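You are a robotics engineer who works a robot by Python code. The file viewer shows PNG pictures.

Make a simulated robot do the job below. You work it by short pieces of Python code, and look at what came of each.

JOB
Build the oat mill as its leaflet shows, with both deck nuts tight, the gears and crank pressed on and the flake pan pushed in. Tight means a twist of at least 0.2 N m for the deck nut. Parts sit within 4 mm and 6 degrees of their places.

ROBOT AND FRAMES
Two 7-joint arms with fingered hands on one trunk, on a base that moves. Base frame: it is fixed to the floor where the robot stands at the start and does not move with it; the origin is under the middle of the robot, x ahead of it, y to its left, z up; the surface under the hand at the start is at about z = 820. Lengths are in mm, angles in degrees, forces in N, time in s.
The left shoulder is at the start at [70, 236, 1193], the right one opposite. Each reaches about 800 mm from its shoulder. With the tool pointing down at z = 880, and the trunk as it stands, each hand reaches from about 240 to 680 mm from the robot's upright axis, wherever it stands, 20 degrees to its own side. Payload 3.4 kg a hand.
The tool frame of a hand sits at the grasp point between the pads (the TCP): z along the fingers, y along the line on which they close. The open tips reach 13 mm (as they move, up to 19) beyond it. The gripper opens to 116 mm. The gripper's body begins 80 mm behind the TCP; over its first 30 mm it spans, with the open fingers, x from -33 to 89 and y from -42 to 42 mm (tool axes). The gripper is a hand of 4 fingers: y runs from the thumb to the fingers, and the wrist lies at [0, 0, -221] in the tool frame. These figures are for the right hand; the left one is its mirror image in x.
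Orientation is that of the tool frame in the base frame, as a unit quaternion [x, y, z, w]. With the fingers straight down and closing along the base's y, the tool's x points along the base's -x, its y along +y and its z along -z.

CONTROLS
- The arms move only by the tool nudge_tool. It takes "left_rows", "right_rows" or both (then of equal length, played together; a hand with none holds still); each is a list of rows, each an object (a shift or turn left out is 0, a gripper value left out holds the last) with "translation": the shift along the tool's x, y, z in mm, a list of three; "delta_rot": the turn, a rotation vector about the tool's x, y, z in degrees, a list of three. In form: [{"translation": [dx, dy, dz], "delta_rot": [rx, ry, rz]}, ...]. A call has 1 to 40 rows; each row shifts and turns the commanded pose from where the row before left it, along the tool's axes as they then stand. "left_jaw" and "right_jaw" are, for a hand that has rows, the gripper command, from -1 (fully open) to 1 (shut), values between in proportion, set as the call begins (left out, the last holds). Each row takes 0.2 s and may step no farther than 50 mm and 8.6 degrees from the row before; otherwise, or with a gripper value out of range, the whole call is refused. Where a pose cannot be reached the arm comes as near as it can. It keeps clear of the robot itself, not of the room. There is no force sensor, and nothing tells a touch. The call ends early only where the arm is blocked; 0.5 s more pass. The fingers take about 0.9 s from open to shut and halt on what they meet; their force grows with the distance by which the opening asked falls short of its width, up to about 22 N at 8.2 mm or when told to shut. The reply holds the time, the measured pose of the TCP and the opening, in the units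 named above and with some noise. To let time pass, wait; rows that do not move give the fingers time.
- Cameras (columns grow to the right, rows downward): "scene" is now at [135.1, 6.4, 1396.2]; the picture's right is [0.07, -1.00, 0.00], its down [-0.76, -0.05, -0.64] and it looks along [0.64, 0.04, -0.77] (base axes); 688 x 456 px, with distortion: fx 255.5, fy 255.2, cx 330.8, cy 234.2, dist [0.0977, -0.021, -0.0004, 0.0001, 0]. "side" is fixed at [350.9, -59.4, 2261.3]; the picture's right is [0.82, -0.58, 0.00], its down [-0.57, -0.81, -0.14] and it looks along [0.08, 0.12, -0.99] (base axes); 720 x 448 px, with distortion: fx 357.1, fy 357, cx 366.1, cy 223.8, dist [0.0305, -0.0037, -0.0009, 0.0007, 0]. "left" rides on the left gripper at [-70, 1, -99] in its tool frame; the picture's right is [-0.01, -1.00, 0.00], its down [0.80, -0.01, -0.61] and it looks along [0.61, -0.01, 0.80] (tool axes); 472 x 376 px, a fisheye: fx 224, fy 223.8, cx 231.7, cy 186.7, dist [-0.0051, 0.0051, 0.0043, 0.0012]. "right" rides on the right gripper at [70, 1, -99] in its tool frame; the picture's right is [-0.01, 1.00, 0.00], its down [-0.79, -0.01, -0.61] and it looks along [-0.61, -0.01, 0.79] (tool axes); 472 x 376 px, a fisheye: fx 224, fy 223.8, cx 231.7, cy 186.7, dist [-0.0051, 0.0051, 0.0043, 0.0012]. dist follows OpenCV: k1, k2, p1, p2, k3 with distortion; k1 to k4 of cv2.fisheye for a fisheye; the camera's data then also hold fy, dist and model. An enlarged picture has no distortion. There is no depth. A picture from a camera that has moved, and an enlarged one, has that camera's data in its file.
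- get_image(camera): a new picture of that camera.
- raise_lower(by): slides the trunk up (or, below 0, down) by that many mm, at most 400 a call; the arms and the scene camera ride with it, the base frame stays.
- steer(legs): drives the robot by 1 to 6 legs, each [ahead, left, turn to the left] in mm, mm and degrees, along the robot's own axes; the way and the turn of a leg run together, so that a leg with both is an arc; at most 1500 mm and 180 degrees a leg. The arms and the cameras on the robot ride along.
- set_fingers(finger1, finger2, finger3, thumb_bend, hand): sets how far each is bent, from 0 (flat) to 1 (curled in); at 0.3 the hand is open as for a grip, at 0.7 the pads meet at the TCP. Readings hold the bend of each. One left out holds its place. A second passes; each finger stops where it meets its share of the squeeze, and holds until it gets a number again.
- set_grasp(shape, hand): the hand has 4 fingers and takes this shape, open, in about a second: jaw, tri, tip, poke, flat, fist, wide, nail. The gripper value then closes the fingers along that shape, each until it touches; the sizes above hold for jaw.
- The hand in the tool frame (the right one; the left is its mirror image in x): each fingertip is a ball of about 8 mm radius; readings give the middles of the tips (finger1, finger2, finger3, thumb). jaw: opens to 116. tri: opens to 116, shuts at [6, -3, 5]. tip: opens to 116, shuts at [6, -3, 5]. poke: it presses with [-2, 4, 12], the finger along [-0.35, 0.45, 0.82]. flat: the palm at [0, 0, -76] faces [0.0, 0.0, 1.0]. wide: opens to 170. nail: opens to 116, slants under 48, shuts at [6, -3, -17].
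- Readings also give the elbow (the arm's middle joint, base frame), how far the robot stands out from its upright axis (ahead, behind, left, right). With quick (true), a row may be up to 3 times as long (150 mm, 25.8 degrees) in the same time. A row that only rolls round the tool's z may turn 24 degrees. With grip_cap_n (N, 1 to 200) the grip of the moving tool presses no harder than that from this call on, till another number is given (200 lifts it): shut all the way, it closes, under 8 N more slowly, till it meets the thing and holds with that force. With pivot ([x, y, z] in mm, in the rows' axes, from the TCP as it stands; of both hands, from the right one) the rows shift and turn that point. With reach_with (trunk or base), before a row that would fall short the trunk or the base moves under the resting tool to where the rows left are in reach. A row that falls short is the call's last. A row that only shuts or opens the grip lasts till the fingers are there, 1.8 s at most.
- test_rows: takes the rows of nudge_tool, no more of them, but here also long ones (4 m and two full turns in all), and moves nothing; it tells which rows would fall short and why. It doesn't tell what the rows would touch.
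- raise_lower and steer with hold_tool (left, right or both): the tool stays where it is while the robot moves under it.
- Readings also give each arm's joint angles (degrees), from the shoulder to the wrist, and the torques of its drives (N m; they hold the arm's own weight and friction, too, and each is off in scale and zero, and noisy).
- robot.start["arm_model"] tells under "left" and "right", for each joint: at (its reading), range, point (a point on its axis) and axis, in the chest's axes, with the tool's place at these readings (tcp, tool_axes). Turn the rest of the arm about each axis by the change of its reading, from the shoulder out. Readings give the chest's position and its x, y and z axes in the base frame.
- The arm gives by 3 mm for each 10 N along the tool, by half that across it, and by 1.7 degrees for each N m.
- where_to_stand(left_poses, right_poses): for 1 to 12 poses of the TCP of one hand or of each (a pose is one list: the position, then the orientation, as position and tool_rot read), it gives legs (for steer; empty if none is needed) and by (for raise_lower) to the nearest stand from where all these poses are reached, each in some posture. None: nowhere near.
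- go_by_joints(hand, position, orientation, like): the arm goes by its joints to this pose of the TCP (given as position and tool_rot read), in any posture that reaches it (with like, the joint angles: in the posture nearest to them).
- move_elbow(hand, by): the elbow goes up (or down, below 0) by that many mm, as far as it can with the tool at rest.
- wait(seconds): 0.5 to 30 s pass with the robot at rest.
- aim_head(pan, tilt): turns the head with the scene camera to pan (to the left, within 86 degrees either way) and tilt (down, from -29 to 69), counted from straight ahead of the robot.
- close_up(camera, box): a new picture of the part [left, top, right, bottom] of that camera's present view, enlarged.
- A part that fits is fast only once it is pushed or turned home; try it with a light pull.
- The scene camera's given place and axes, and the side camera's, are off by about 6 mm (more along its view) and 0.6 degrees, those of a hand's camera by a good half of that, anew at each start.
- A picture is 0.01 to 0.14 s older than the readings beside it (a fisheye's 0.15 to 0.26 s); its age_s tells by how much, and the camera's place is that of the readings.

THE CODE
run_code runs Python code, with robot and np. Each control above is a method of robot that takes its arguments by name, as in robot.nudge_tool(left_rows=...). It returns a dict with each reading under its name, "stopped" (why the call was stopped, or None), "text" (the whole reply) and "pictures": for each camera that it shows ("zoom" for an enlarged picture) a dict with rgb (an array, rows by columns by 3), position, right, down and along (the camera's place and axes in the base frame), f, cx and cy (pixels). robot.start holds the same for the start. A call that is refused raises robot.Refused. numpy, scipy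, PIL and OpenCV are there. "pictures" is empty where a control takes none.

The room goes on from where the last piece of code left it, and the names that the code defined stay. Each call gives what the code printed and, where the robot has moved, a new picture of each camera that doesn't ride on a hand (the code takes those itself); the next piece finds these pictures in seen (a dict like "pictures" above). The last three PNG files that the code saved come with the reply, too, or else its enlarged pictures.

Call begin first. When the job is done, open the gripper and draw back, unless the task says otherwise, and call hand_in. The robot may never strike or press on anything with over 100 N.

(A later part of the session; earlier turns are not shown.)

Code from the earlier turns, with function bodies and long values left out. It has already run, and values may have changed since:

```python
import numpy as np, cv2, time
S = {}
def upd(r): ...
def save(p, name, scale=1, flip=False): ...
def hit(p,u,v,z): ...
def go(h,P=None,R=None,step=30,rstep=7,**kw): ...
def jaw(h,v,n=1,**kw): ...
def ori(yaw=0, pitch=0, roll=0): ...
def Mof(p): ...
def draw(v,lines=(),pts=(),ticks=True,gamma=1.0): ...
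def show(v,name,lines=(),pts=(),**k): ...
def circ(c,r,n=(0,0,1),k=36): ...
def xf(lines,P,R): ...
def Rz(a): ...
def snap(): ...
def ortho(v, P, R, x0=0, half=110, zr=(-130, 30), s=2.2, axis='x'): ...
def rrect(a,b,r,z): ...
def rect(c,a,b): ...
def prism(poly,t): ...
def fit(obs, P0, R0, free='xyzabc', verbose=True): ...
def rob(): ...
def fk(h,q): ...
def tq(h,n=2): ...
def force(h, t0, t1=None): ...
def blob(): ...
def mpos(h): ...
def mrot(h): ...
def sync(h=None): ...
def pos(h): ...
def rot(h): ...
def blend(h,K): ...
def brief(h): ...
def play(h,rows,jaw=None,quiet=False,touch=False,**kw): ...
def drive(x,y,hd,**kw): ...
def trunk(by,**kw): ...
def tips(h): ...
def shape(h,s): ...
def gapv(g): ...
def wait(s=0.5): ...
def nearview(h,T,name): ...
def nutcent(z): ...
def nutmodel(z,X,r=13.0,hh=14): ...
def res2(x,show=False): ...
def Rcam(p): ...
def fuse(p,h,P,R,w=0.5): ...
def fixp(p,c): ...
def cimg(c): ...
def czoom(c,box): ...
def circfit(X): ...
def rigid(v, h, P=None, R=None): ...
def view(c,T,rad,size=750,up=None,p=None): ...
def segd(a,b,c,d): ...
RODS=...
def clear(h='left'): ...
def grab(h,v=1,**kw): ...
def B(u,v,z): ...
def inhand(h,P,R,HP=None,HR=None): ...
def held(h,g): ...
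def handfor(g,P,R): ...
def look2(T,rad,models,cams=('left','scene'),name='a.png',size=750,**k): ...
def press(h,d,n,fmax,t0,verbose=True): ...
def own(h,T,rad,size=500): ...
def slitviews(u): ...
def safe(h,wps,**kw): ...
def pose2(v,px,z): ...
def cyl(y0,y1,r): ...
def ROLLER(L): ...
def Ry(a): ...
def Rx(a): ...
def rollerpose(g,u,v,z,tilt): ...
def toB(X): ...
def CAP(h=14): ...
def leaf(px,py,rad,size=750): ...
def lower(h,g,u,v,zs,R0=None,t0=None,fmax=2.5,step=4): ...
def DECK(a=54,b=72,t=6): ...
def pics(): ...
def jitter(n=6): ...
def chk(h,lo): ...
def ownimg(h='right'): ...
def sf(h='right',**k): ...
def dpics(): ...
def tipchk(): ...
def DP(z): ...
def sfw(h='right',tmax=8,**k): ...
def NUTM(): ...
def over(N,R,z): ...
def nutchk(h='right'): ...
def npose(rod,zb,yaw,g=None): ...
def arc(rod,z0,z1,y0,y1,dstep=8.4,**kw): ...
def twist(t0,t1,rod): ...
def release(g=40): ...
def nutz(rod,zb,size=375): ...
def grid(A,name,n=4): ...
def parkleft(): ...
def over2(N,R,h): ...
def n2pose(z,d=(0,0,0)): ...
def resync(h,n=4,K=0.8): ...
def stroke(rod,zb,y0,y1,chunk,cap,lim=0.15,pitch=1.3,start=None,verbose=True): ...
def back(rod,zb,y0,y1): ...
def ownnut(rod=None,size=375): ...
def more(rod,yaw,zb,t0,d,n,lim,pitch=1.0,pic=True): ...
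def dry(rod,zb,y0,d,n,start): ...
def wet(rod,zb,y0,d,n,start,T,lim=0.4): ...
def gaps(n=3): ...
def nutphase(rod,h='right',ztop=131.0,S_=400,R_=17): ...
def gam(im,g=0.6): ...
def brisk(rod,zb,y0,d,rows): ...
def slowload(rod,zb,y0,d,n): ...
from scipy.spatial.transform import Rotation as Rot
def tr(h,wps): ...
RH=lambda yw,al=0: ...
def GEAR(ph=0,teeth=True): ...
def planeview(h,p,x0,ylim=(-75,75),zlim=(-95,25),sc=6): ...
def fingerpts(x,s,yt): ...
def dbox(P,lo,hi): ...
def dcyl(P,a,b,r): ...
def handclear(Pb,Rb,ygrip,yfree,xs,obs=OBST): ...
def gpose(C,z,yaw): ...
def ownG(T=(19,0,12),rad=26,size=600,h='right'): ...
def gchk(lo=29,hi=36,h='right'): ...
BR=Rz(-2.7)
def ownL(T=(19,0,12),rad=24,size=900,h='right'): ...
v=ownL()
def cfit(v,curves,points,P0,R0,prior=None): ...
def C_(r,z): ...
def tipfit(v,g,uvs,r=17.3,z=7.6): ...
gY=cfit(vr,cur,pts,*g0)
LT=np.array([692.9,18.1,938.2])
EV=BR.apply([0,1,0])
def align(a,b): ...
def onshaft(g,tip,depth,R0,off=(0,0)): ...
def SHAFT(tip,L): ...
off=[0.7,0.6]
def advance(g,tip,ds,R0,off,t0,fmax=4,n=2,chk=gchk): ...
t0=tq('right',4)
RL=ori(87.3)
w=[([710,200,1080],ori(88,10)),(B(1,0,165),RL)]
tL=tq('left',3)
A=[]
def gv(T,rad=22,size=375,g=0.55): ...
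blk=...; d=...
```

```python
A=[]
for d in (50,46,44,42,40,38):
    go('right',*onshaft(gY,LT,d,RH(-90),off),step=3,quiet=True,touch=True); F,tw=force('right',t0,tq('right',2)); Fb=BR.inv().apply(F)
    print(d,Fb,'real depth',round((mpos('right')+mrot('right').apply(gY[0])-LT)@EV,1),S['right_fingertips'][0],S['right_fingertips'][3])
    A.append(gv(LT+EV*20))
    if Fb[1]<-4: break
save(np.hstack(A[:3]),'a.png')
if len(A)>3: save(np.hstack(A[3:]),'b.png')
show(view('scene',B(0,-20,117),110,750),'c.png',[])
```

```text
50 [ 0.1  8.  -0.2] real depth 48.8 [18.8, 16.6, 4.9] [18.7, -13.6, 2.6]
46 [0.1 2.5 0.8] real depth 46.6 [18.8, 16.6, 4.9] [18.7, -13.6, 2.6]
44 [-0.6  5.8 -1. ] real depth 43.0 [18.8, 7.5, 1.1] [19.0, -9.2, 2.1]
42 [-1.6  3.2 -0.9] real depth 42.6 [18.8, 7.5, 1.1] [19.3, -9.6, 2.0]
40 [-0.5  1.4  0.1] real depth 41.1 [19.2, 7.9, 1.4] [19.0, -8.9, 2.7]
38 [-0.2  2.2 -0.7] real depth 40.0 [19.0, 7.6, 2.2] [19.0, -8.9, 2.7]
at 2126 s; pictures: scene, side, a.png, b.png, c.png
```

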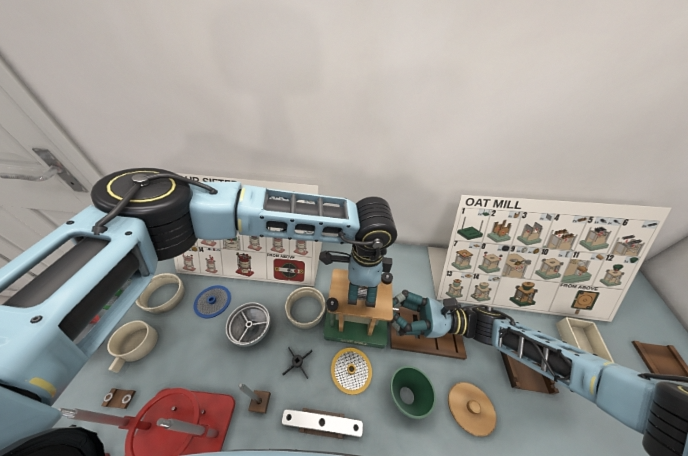

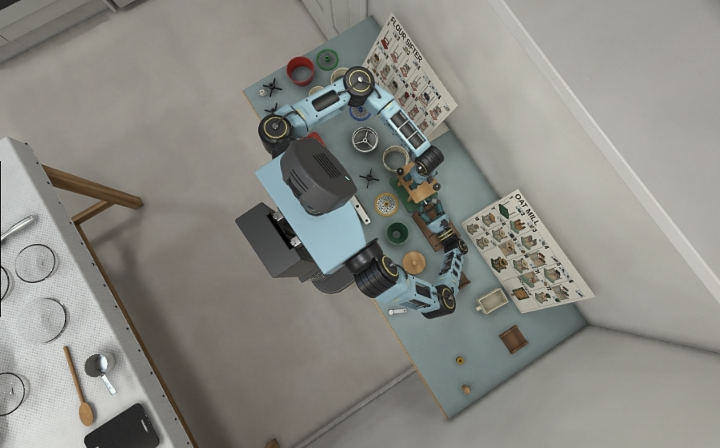

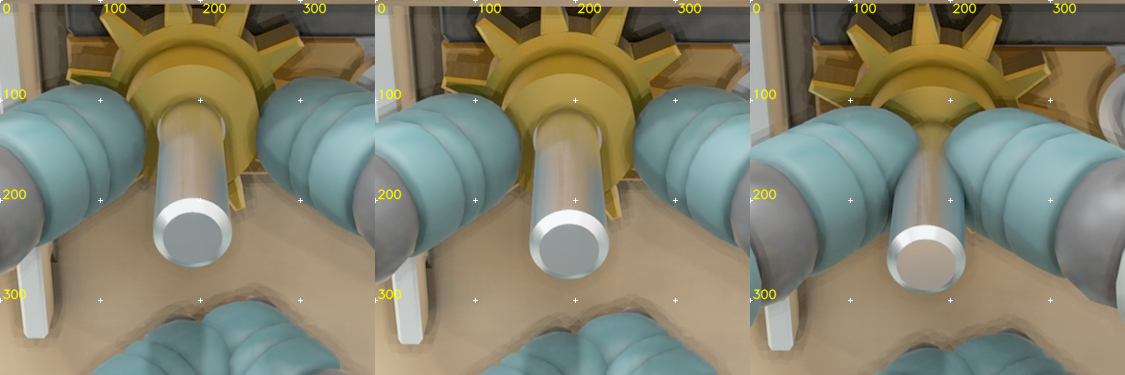

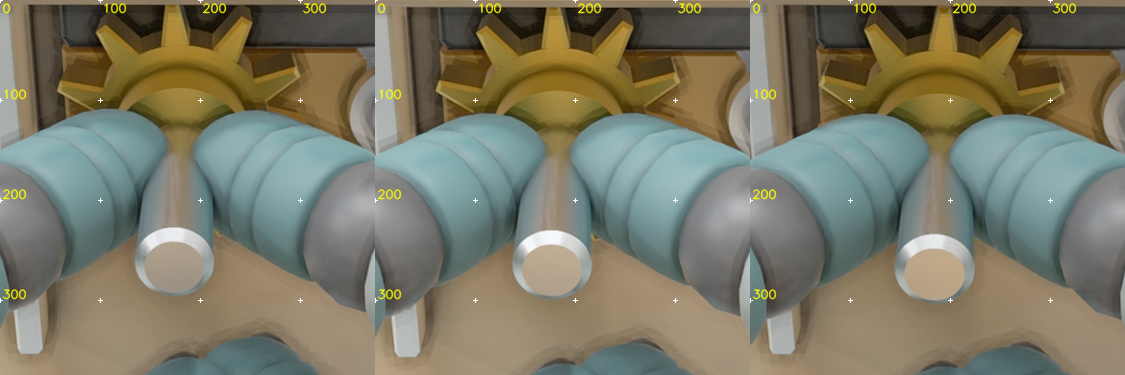

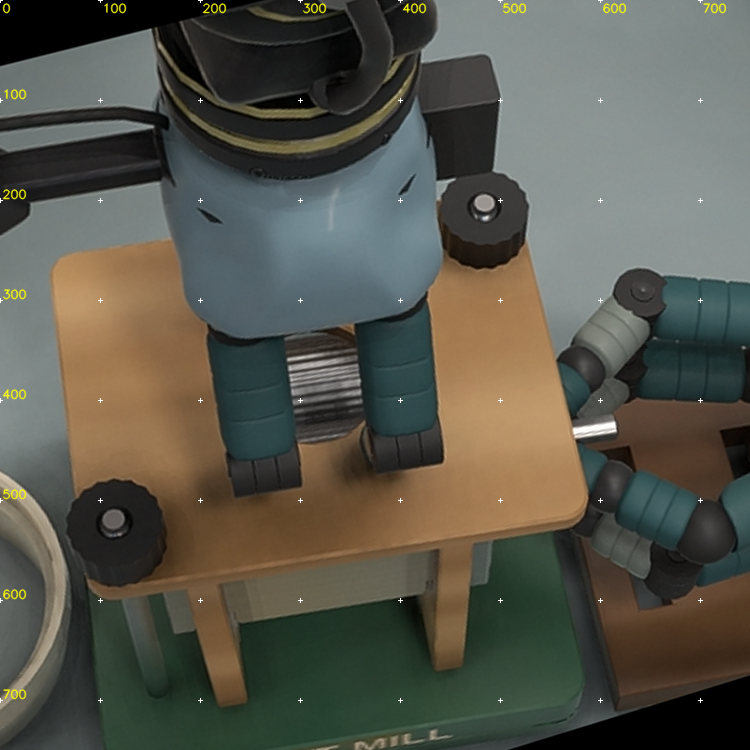

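```python
jaw('right',gapv(21),n=3,quiet=True,touch=True); print(S['right_fingertips'])
for d in (43,46,48):
    go('right',*onshaft(gY,LT,d,RH(-90),off),step=3,quiet=True,touch=True); F,tw=force('right',t0,tq('right',2)); print(d,BR.inv().apply(F))
grab('right',grip_cap_n=8)
A=[]
for d in (47,45.5,44,42.5,41,39.5):
    go('right',*onshaft(gY,LT,d,RH(-90),off),step=3,quiet=True,touch=True); F,tw=force('right',t0,tq('right',2)); Fb=BR.inv().apply(F)
    print(d,Fb,'real depth',round((mpos('right')+mrot('right').apply(gY[0])-LT)@EV,1),S['right_fingertips'][0],S['right_fingertips'][3])
    A.append(gv(LT+EV*20))
save(np.hstack(A[:3]),'a.png'); save(np.hstack(A[3:]),'b.png')
```

```text
[[18.1, 17.7, 5.0], [-19.0, 18.0, 3.4], [-19.3, -18.2, 5.6], [19.3, -19.7, 4.9]]
43 [ 0.   2.4 -0.7]
46 [-0.2  4.6 -0.8]
48 [-0.5  6.8 -1. ]
gap 9.1 [[19.5, 14.6, 4.4], [-18.6, 4.7, 4.1], [-19.7, -3.9, 4.3], [19.0, -18.3, 5.3]] meas-p [ 1.  -1.5  0.5]
47 [-3.2  7.5 -1.2] real depth 46.5 [19.5, 14.6, 4.4] [19.0, -18.3, 5.3]
45.5 [-3.   5.  -1.1] real depth 45.3 [19.5, 14.6, 4.4] [19.0, -18.3, 5.3]
44 [-3.   3.  -1.1] real depth 44.8 [19.6, 14.5, 5.9] [19.0, -18.3, 5.3]
42.5 [-1.9  1.2 -0.4] real depth 42.8 [19.6, 14.5, 5.9] [19.4, -15.6, 3.8]
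41 [-1.3  2.4  0.8] real depth 43.0 [19.6, 14.5, 5.9] [17.9, -16.5, 4.3]
39.5 [-0.3  1.6  1.3] real depth 41.1 [19.6, 14.5, 5.9] [17.9, -16.5, 4.3]
at 2143 s; pictures: scene, side, a.png, b.png
```

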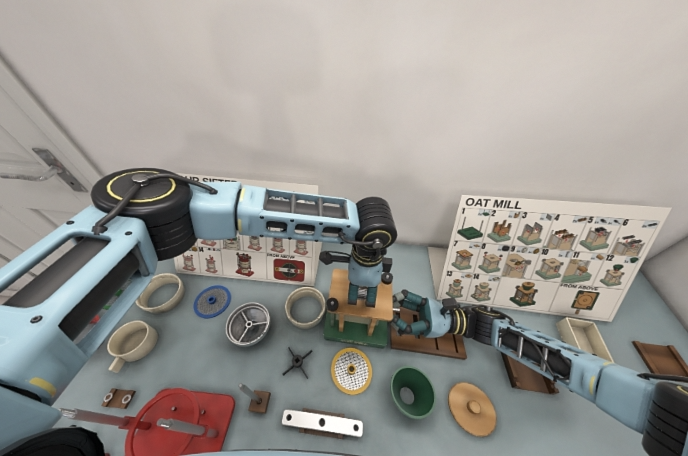

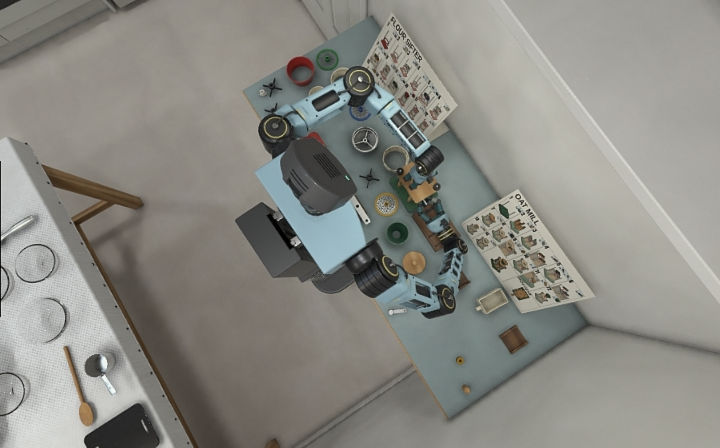

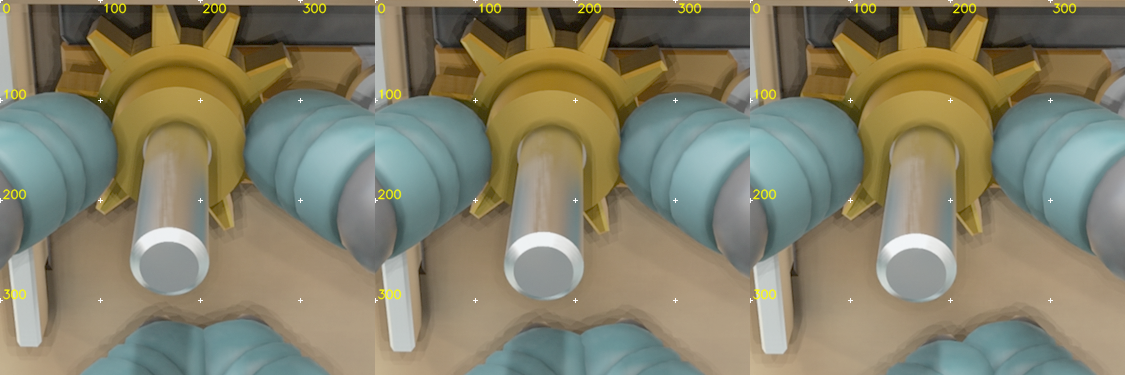

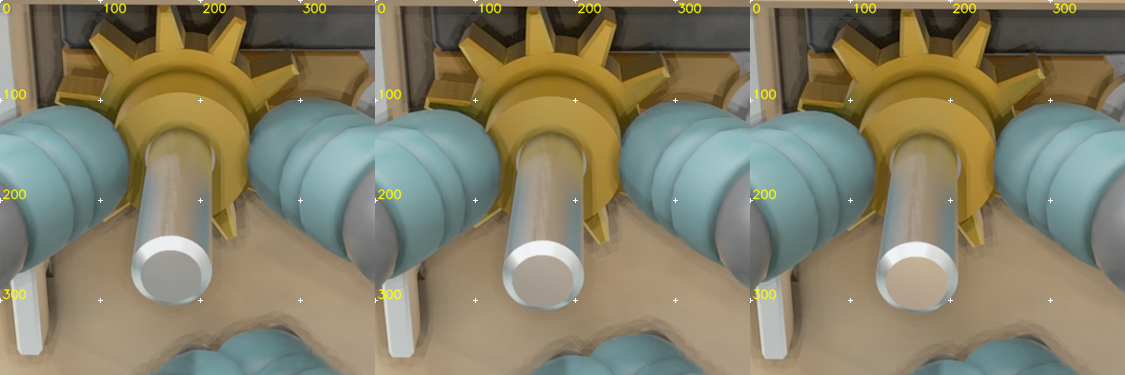

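```python
jaw('right',gapv(24),n=3,quiet=True,touch=True)
go('right',*onshaft(gY,LT,-30,RH(-90),off),step=10,quiet=True,touch=True)
go('left',B(1,0,185),RL,step=8,quiet=True,touch=True)
OB2=(np.array([612,55,893.]),ori(180,25))
print(OB2[1].as_matrix().round(2), ori(180,-25).as_matrix().round(2))
```

```text
[[ 0.9 -0.   0.4]
 [-0.  -1.  -0. ]
 [ 0.4  0.  -0.9]] [[ 0.9 -0.  -0.4]
 [-0.  -1.   0. ]
 [-0.4  0.  -0.9]]
at 2148 s; pictures: scene, side
```

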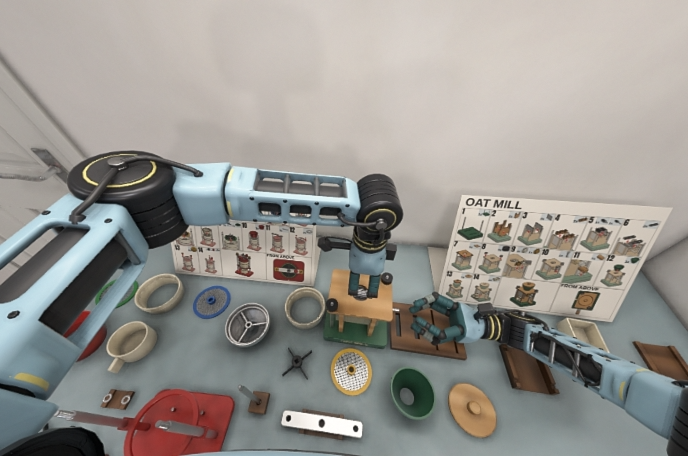

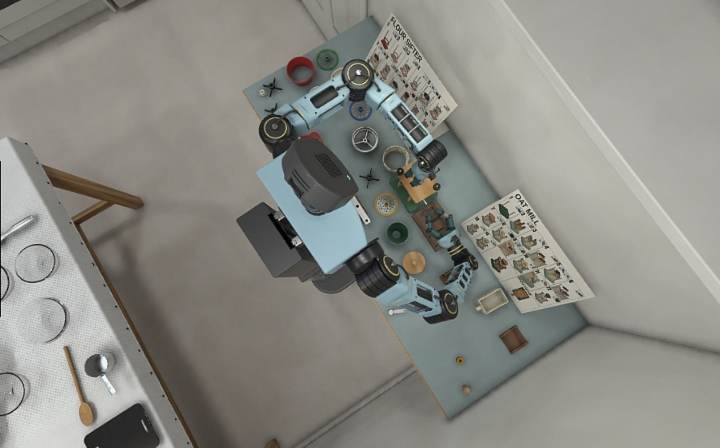

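```python
OB2=(np.array([606,62,900.]),ori(178,25))
w=[([620,100,1035],ori(135,5)),([590,70,990],ori(178,18))]
print(tr('left',w+[OB2])); safe('left',w,quiet=True); print(clear('left'),S['left_joint angles'],S['left_elbow'])
jaw('left',gapv(60),n=2,quiet=True)
safe('left',[(OB2[0]+[0,0,40],OB2[1])],step=15,quiet=True); print(clear('left'))
if min(clear('left'))>60: safe('left',[OB2],step=15,quiet=True); print(clear('left'))
wait(0.5)
v=view('left',B(-15,-62,88),45,900); show(v,'a.png',[SHAFT(LT,43.7)])
```

```text
left hand would fall short: row 5 (row 5: joint 5, 6, 7 at its end (1 is at the shoulder); short by 90.0 mm and 8.0 degrees; another posture of the arm reaches the last pose; with reach_with the robot looks for a place from which the rows are in reach)
[5, 23, 197] [34.0, -0.3, -78.8, 114.0, -161.7, 114.9, 172.7] [533.1, 363.3, 1083.6]
left hand would fall short: row 1, 2 (row 1: joint 5, 7 at its end (1 is at the shoulder); short by 12.0 mm and 2.0 degrees; another posture of the arm reaches the last pose; with reach_with the robot looks for a place from which the rows are in reach)
Traceback (most recent call last):
  File "code230", line 5, in <module>
    safe('left',[(OB2[0]+[0,0,40],OB2[1])],step=15,quiet=True); print(clear('left'))
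    ~~~~^^^^^^^^^^^^^^^^^^^^^^^^^^^^^^^^^^^^^^^^^^^^^^^^^^^^^^
  File "code80", line 8, in safe
    if 'every row is in reach' not in t: print(t.split('\n')[0]); raise Stop('reach')
                                                                  ^^^^^^^^^^^^^^^^^^^
Stop: reach
at 2152 s; pictures: scene, side
```

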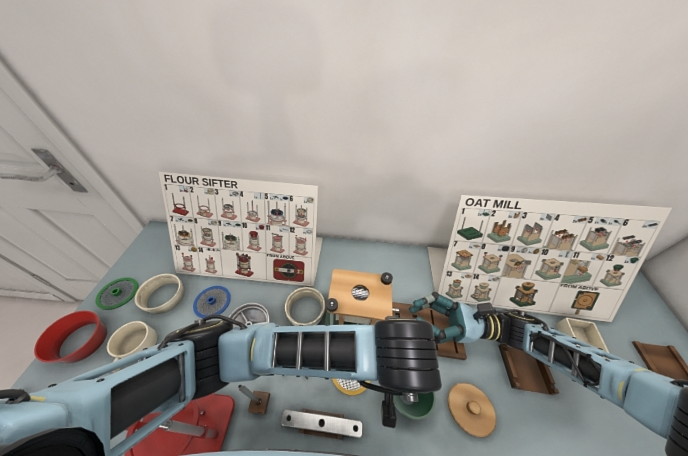

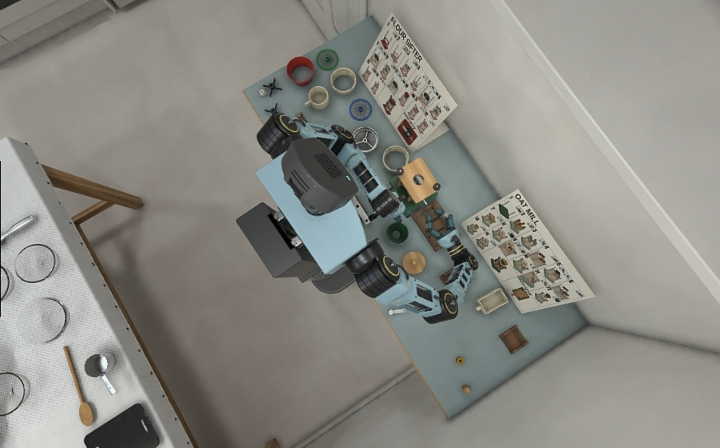

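```python
trunk(80); print(clear('left'))
safe('left',[([620,110,1115],ori(135,5))],quiet=True); print(clear('left'),S['left_joint angles'],S['left_elbow'])
safe('left',[([680,200,1150],ori(90,10))],quiet=True); print(clear('left'),S['left_joint angles'],S['left_elbow'])
v=view('scene',[480,420,900],200,900); show(v,'a.png',[[np.array([r[0],r[1]],float) for r in RODS]]); print(RODS)
```

```text
chest [306.0, 153.3, 1384.6] None
[53, 63, 208]
[181, 200, 206] [62.8, 11.2, -78.7, 115.3, -116.6, 103.0, 142.1] [617.5, 416.9, 1264.3]
[197, 210, 199] [67.0, 34.7, -70.0, 119.6, -101.8, 94.5, 79.9] [598.4, 527.0, 1302.0]
[array([[ 459.,  527.,  820.],
       [ 459.,  527., 1068.]]), array([[ 453.,  389.,  820.],
       [ 453.,  389., 1068.]]), array([[ 509.,  316.,  820.],
       [ 509.,  316., 1000.]])]
at 2158 s; pictures: scene, side, a.png
```

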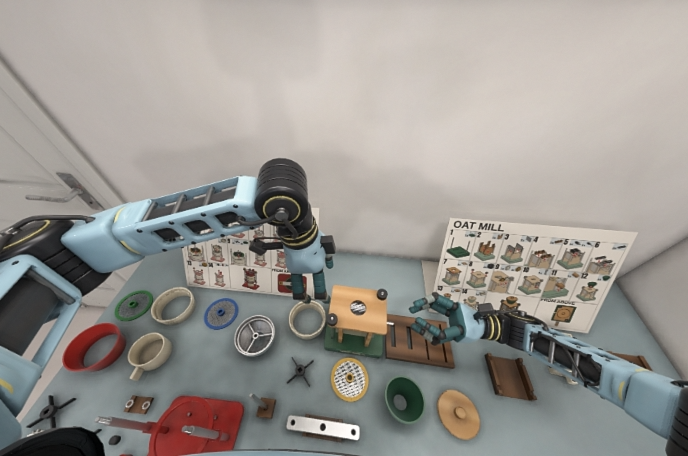

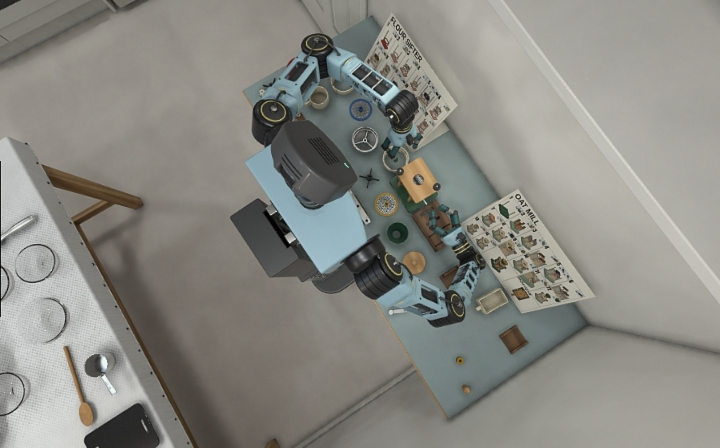

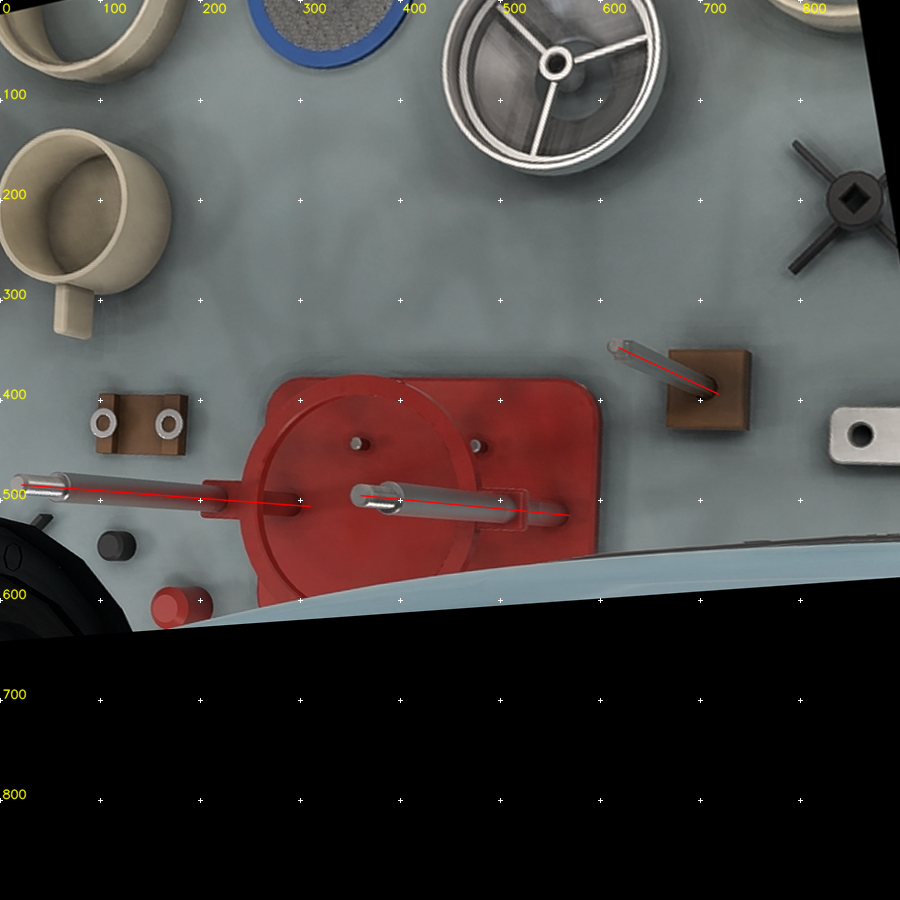

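```python
print(pos('right'))
safe('left',[([660,290,1200],ori(89,15))],quiet=True)
w=[(B(-15,-170,160),RH(-45)),([670,-130,1000],BR*Rx(60)*ori(-10)),([600,-40,990],ori(0,-10)),([604,58,960],ori(-2,-25))]
jaw('right',gapv(60),n=2,quiet=True)
print(tr('right',w+[([604,58,900],ori(-2,-25))])); safe('right',w,quiet=True); print(S['right_joint angles'],S['right_elbow'])
safe('right',[([604,58,900],ori(-2,-25))],step=15,quiet=True); wait(0.5); print(S['right_joint angles'],S['right_elbow'])
v=view('right',B(-15,-62,88),45,900); show(v,'a.png',[SHAFT(LT,43.7)])
```

```text
[692.6 -28.1 997.6]
right hand would fall short: row 8, 9 (row 8: joint 5, 7 at its end (1 is at the shoulder); short by 40.0 mm and 6.0 degrees; another posture of the arm reaches the last pose; with reach_with the robot looks for a place from which the rows are in reach)
right hand would fall short: row 22, 23 (row 22: joint 5, 7 at its end (1 is at the shoulder); short by 6.0 mm and 1.0 degrees; another posture of the arm reaches the last pose; with reach_with the robot looks for a place from which the rows are in reach)
Traceback (most recent call last):
  File "code232", line 5, in <module>
    print(tr('right',w+[([604,58,900],ori(-2,-25))])); safe('right',w,quiet=True); print(S['right_joint angles'],S['right_elbow'])
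                                                       ~~~~^^^^^^^^^^^^^^^^^^^^^^
  File "code80", line 8, in safe
    if 'every row is in reach' not in t: print(t.split('\n')[0]); raise Stop('reach')
                                                                  ^^^^^^^^^^^^^^^^^^^
Stop: reach
at 2161 s; pictures: scene, side
```

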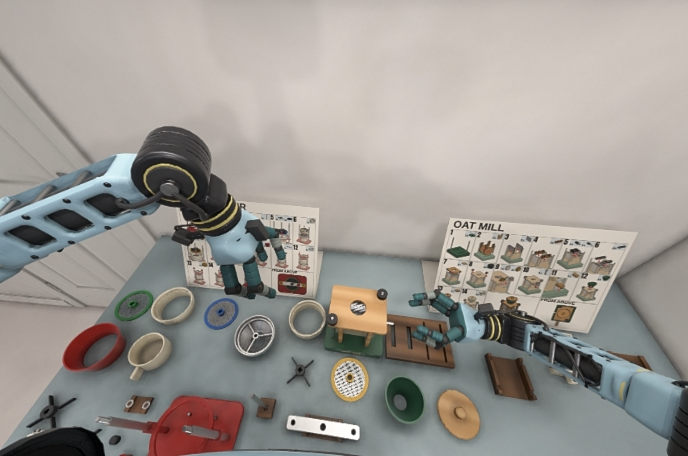

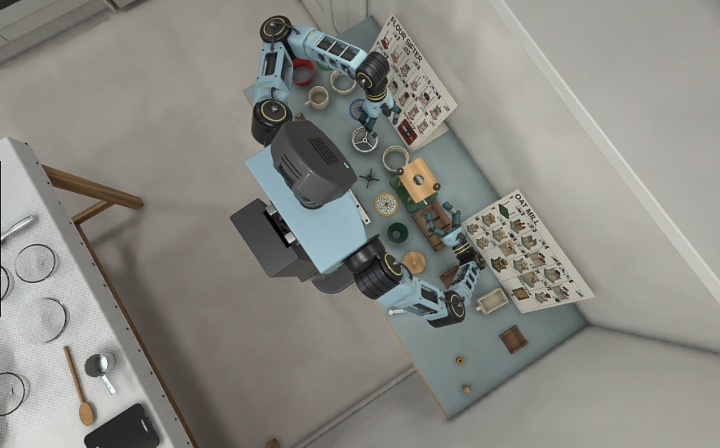

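```python
w=[(B(-15,-170,160),RH(-45)),([670,-130,1000],BR*Rx(60)*ori(-10)),([680,-60,1060],ori(10,-5))]
safe('right',w,quiet=True)
drive(130,153,0)
w=[([580,20,990],ori(0,-15)),([604,58,950],ori(-2,-25))]
print(tr('right',w+[([604,58,900],ori(-2,-25))])); safe('right',w,quiet=True); print(S['right_joint angles'],S['right_elbow'])
safe('right',[([604,58,900],ori(-2,-25))],step=15,quiet=True); wait(0.5); print(S['right_joint angles'],S['right_elbow'],clear('left'),pos('left'))
v=view('right',B(-15,-62,88),45,900); show(v,'a.png',[SHAFT(LT,43.7)])
upd(robot.aim_head(pan=75,tilt=45))
```

```text
robot [125.5 152.2   0.2] None out [425.0, 263.0, 523.0, 541.0]
right p=[ 506.6  -63.  1062.3] meas-p=[0. 0. 0.] ypr=[10.1 -5.1  0.1] dR=[0. 0. 0.] gap=59.6 j=[49, 65, -67, 129, -116, 86, 141] elbow=[317, -320, 1299]
left p=[ 487.7  286.2 1199.1] meas-p=[0. 0. 0.] ypr=[89.  14.8  0. ] dR=[0. 0. 0.] gap=60.2 j=[65, 57, -58, 132, -88, 93, 70] elbow=[356, 608, 1330]
every row is in reach
[42.3, 32.3, -77.7, 101.0, -155.6, 75.3, 163.5] [372.7, -206.1, 1205.0]
[39.9, 29.5, -80.9, 92.2, -159.6, 67.7, 165.1] [367.4, -192.2, 1195.8] [222, 230, 116] [ 487.7  286.2 1199.1]
at 2175 s; pictures: scene, side, a.png
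```

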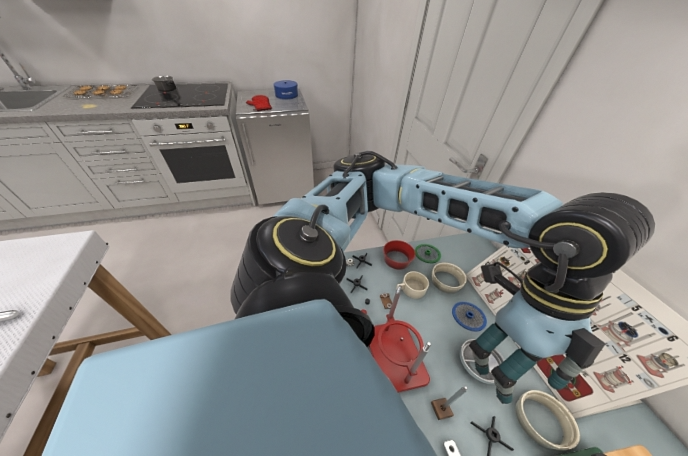

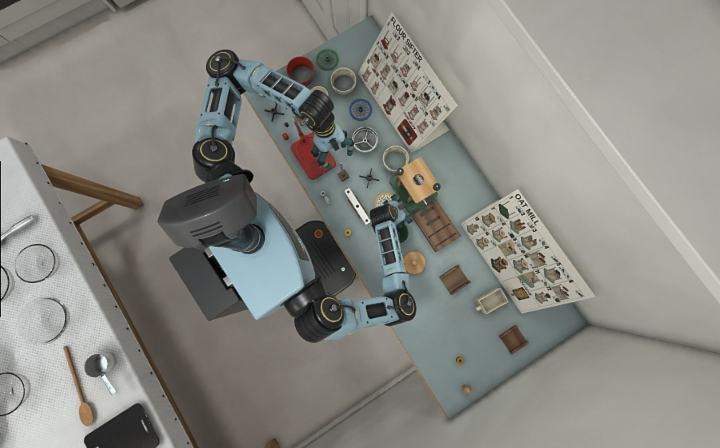

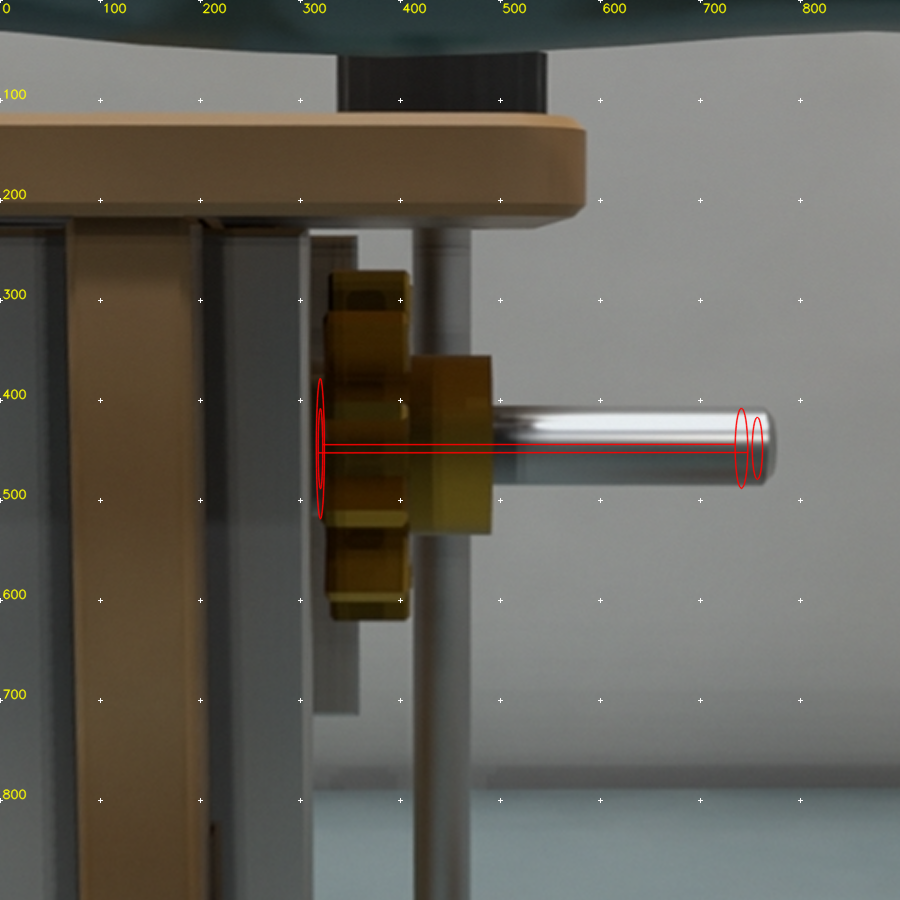

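```python
safe('right',[([595,50,990],ori(0,-15)),([560,-60,1100],ori(40,0)),([540,-80,1190],ori(60,0))],quiet=True)
print(S['right_elbow'],S['right_joint angles'],S['stands out'])
upd(robot.aim_head(pan=0,tilt=55))
drive(125,930,0)
v=view('scene',[444,818,826],130,900); show(v,'a.png',[])
```

```text
[349.2, -310.3, 1338.5] [67.2, 61.3, -59.7, 121.1, -94.6, 103.8, 86.3] [479.0, 263.0, 524.0, 536.0]
robot [133.9 794.3   0.1] stopped in leg 1: the robot was blocked (the scanner: something stands in the base's way); the commanded pose is now the measured one out [479.0, 263.0, 524.0, 536.0]
right p=[ 539.5  555.9 1188.9] meas-p=[0. 0. 0.] ypr=[60.2 -0.2 -0.4] dR=[0. 0. 0.] gap=59.7 j=[67, 61, -60, 121, -95, 104, 86] elbow=[346, 327, 1341]
left p=[ 488.   921.9 1200.1] meas-p=[0. 0. 0.] ypr=[88.9 14.8 -0.1] dR=[0. 0. 0.] gap=60.2 j=[65, 58, -58, 132, -88, 93, 70] elbow=[360, 1242, 1329]
Traceback (most recent call last):
  File "code234", line 4, in <module>
    drive(125,930,0)
    ~~~~~^^^^^^^^^^^
Stop: stopped in leg 1: the robot was blocked (the scanner: something stands in the base's way); the commanded pose is now the measured one
at 2189 s; pictures: scene, side
```

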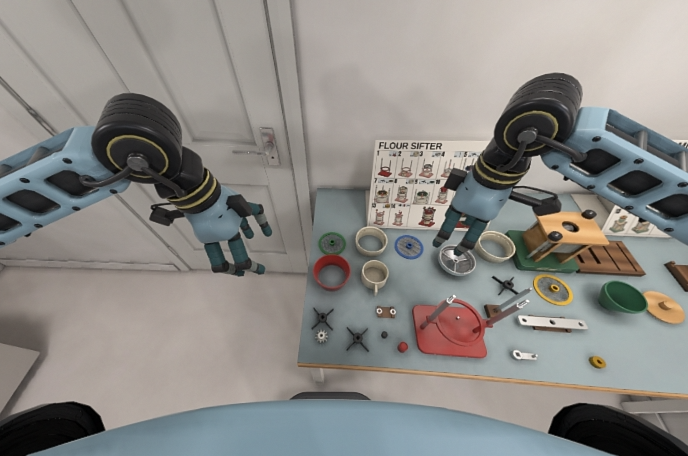

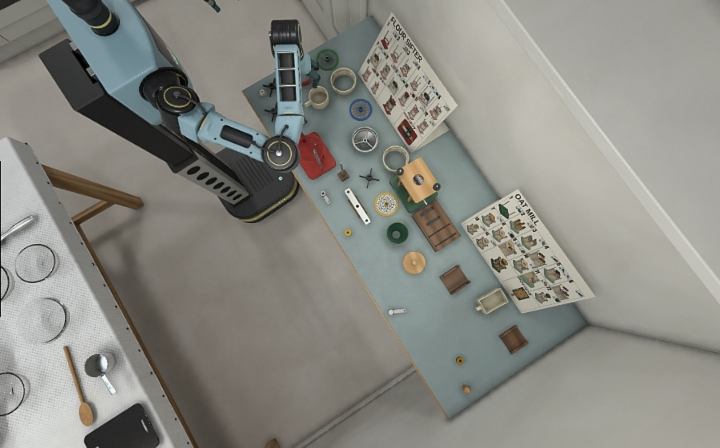

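```python
v=view('scene',[444,818,826],110,800); show(v,'a.png',[])
w=[([480,750,1150],ori(90)),([444,837,980],ori(90)),([444,837,841],ori(90))]
print(tr('right',w))
v2=view('scene',[400,900,400],500,800); show(v2,'b.png',[])
```

```text
every row is in reach
at 2189 s; pictures: scene, side, a.png, b.png
```

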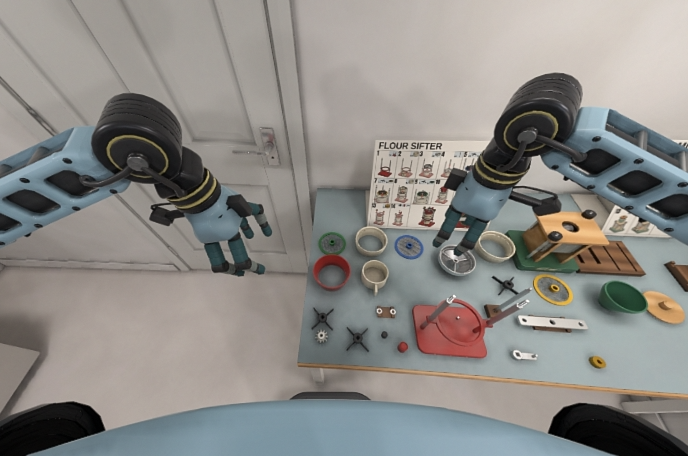

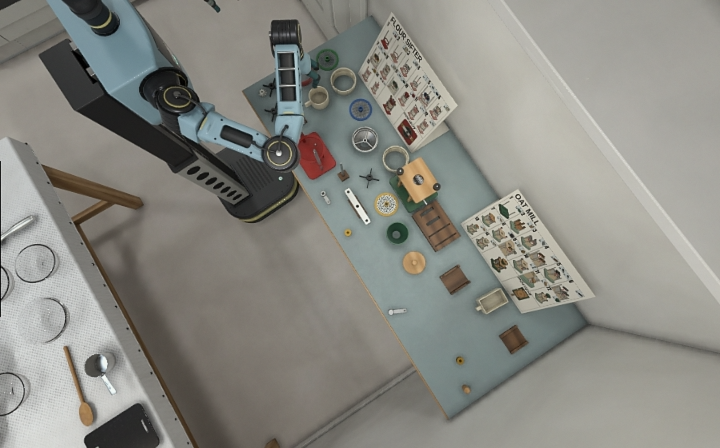

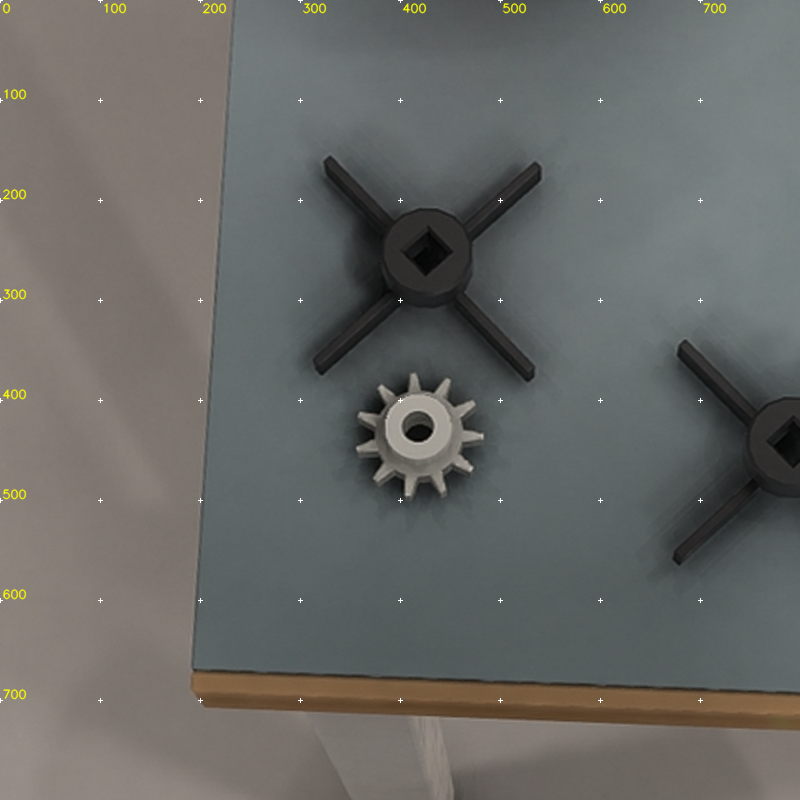

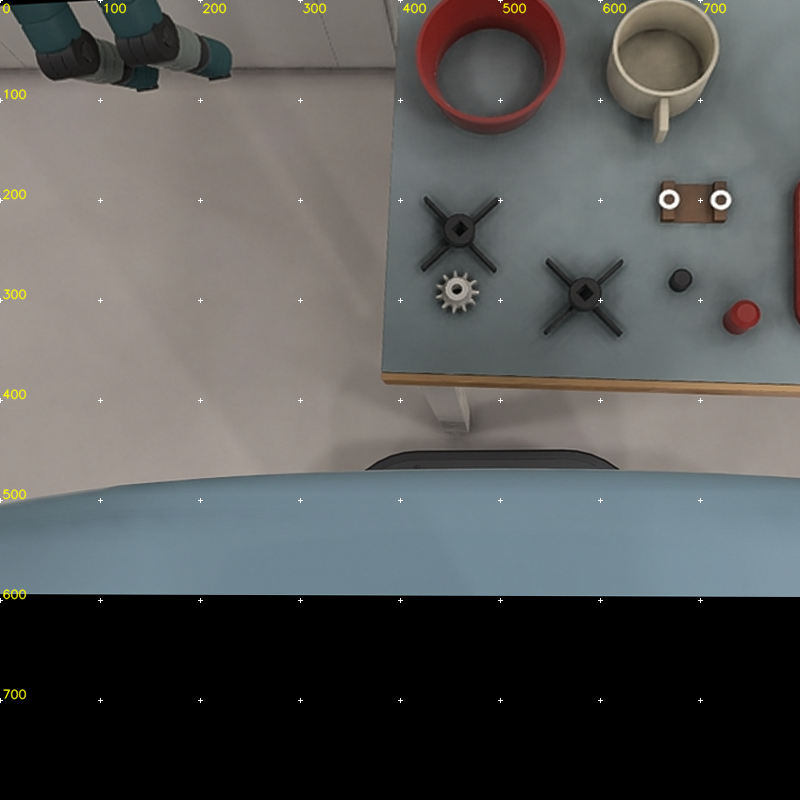

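```python
GW=hit(v,418,426,836)-[0,0,16]; print(GW)
safe('left',[([440,1080,1200],ori(89,15))],quiet=True)
jaw('right',gapv(40),n=2,quiet=True)
safe('right',[([490,740,1170],ori(120)),(gpose(GW,1050,180))],quiet=True); print(clear('right'),S['right_elbow'],S['right_joint angles'])
safe('right',[gpose(GW,950,180)],quiet=True); print(clear('right'),S['right_elbow'],S['right_joint angles'])
assert min(clear('right'))>110
safe('right',[gpose(GW,875,180)],step=20,quiet=True); print(clear('right'),S['right_elbow'],S['right_joint angles']); resync('right')
W1=view('right',GW+[0,0,10],30,900); show(W1,'a.png',[])
```

```text
[434.2 812.7 820. ]
[152, 161, 234] [456.4, 511.1, 1287.7] [69.9, 15.0, -96.1, 116.7, -112.5, 89.0, 13.2]
[113, 116, 235] [437.5, 516.4, 1248.8] [61.7, 13.2, -105.4, 105.1, -123.0, 78.0, 9.4]
[88, 88, 234] [420.1, 534.4, 1220.3] [55.0, 10.0, -109.9, 92.2, -128.1, 69.4, 5.9]
at 2203 s; pictures: scene, side, a.png
```

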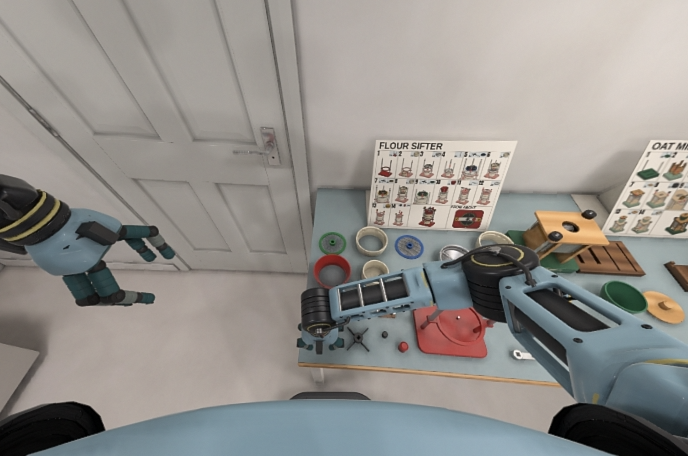

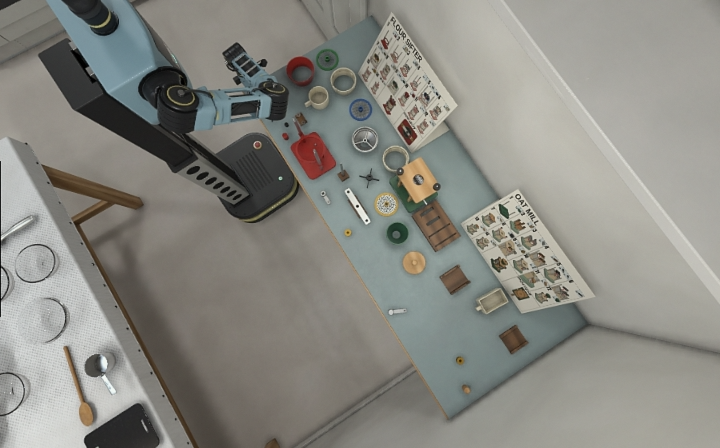

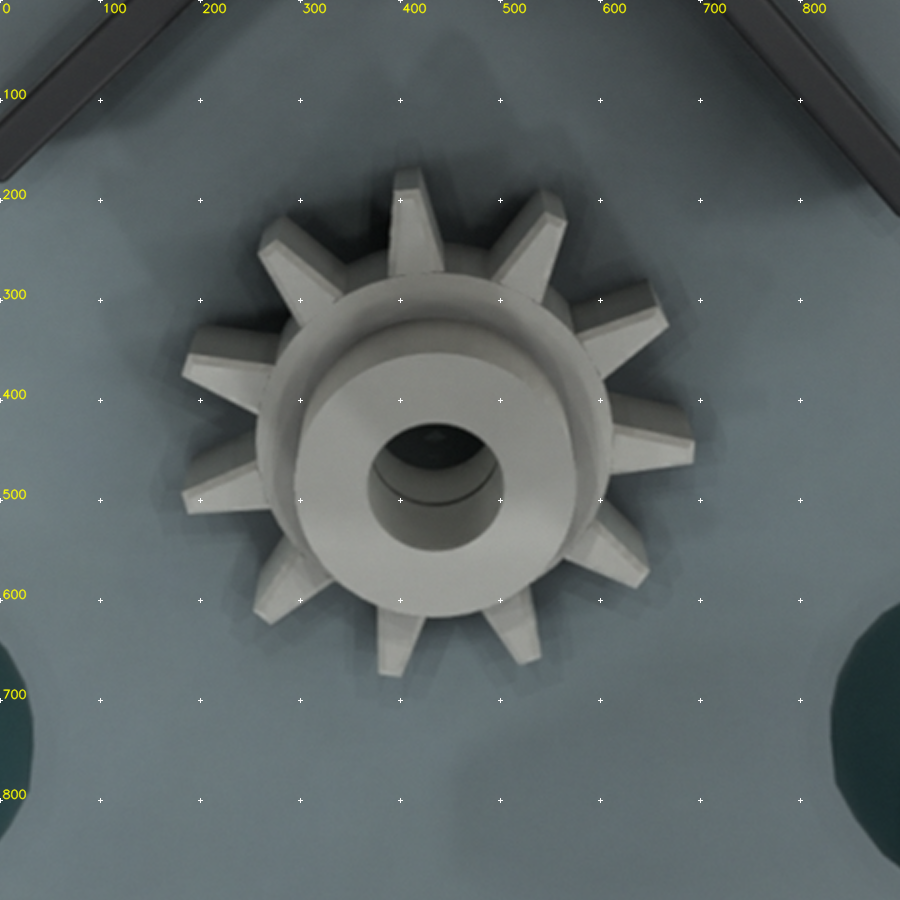

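```python
GW=hit(W1,436,487,836)-[0,0,16]
ph=[]
for q in [(407,185),(694,452),(184,503),(390,676),(531,661),(185,366)]:
    t=hit(W1,*q,827.7)-GW; a=np.degrees(np.arctan2(t[1],t[0])); ph.append((a+16)%(360/11)-16)
print(GW,np.round(ph,1)); phW=np.mean(ph)
def toothang(R):
    e=BR.inv().apply(R.apply([1,0,0])); return np.degrees(np.arctan2(e[2],e[0]))
best=[]
for yp in range(164,197):
    th=toothang(RH(-126)*ori(yp).inv()*Rz(phW)); best.append((abs((th-190.2+16.36)%(360/11)-16.36),yp))
yp=min(best)[1]; print(min(best))
jaw('right',gapv(24),n=2,quiet=True)
go('right',*gpose(GW,862,yp),quiet=True); resync('right'); go('right',*gpose(GW,852,yp),quiet=True,touch=True); wait(0.5)
v=ownG((19,0,22)); show(v,'a.png',[xf(GEAR(phW),GW,Rot.identity())]); print(mpos('right'),pos('right'),S['right_fingertips'],clear('right'))
```

```text
[433.8 813.7 820. ] [5.7 6.  5.6 5.9 6.1 6. ]
(np.float64(0.4121926579749129), 181)
[415.  811.5 852.4] [414.8 813.4 852. ] [[18.8, 20.0, 4.5], [-19.6, 19.8, 5.7], [-18.2, -19.7, 4.6], [18.0, -21.2, 4.5]] [82, 82, 233]
at 2208 s; pictures: scene, side, a.png
```

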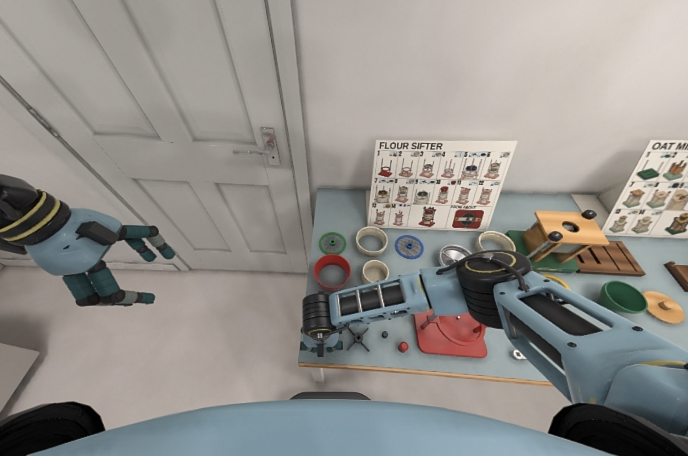

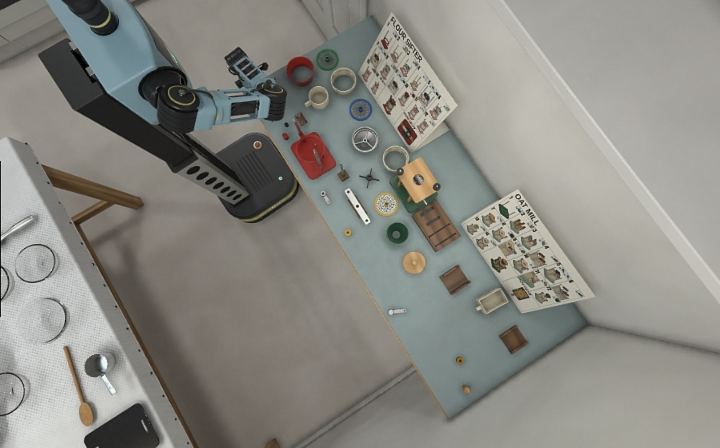

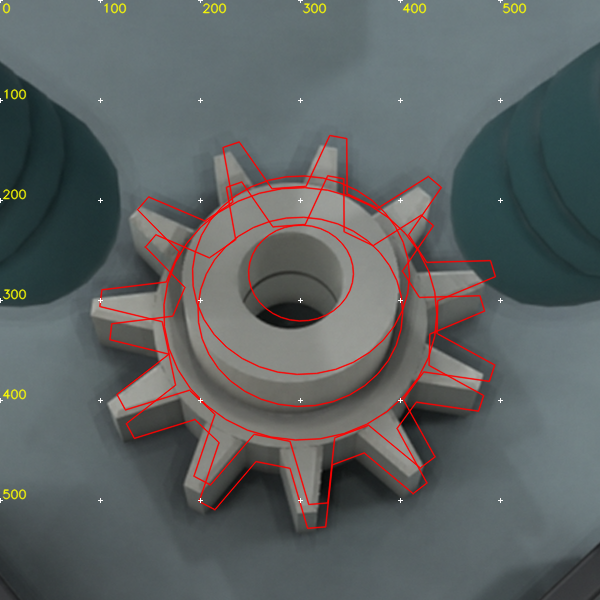

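```python
GW2=GW+[1.9,0.3,0]
jaw('right',gapv(20),n=2,quiet=True,touch=True); print(S['right_fingertips'])
go('right',*gpose(GW2,846,yp),quiet=True,touch=True); t0=tq('right',3); a=ownG(size=500)
for z in (843,841.5,840,838.5):
    go('right',*gpose(GW2,z,yp),quiet=True,touch=True); F,tw=force('right',t0,tq('right',2)); print(z,F,mpos('right'),S['right_fingertips'][0],S['right_fingertips'][3])
    if F[2]<-3: break
grab('right',grip_cap_n=10); print(force('right',t0,tq('right',2)))
b=ownG(size=500)
go('right',*gpose(GW2,847,yp),step=3,quiet=True,touch=True); c=ownG(size=500); print(S['right_fingertips'])
show([a,b,c],'a.png',[])
```

```text
[[18.7, 16.6, 4.4], [-19.6, 18.5, 4.1], [-18.9, -16.8, 3.6], [17.5, -17.4, 3.7]]
843 [ 0.  -0.  -0.1] [417.  812.3 843.7] [18.7, 16.6, 4.4] [17.8, -18.1, 5.4]
841.5 [-0.1  0.1  0.6] [416.3 813.5 842. ] [18.7, 16.6, 4.4] [17.8, -18.1, 5.4]
840 [-0.  -0.   0.5] [416.1 813.2 840.2] [18.7, 16.6, 4.4] [17.8, -18.1, 5.4]
838.5 [-0.2  0.1 -2.5] [416.6 812.9 840.2] [18.4, 18.3, 4.2] [17.8, -18.1, 5.4]
gap 10.8 [[18.8, 14.9, 4.9], [-19.4, 5.1, 3.1], [-18.8, -6.4, 4.8], [17.6, -17.1, 4.3]] meas-p [-0.1 -0.3  1.9]
(array([-0.1,  0.7, -4. ]), -0.03)
[[19.5, 16.0, 4.5], [-18.6, 5.1, 3.9], [-18.8, -7.1, 4.2], [17.6, -17.1, 4.3]]
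at 2222 s; pictures: scene, side, a.png
```

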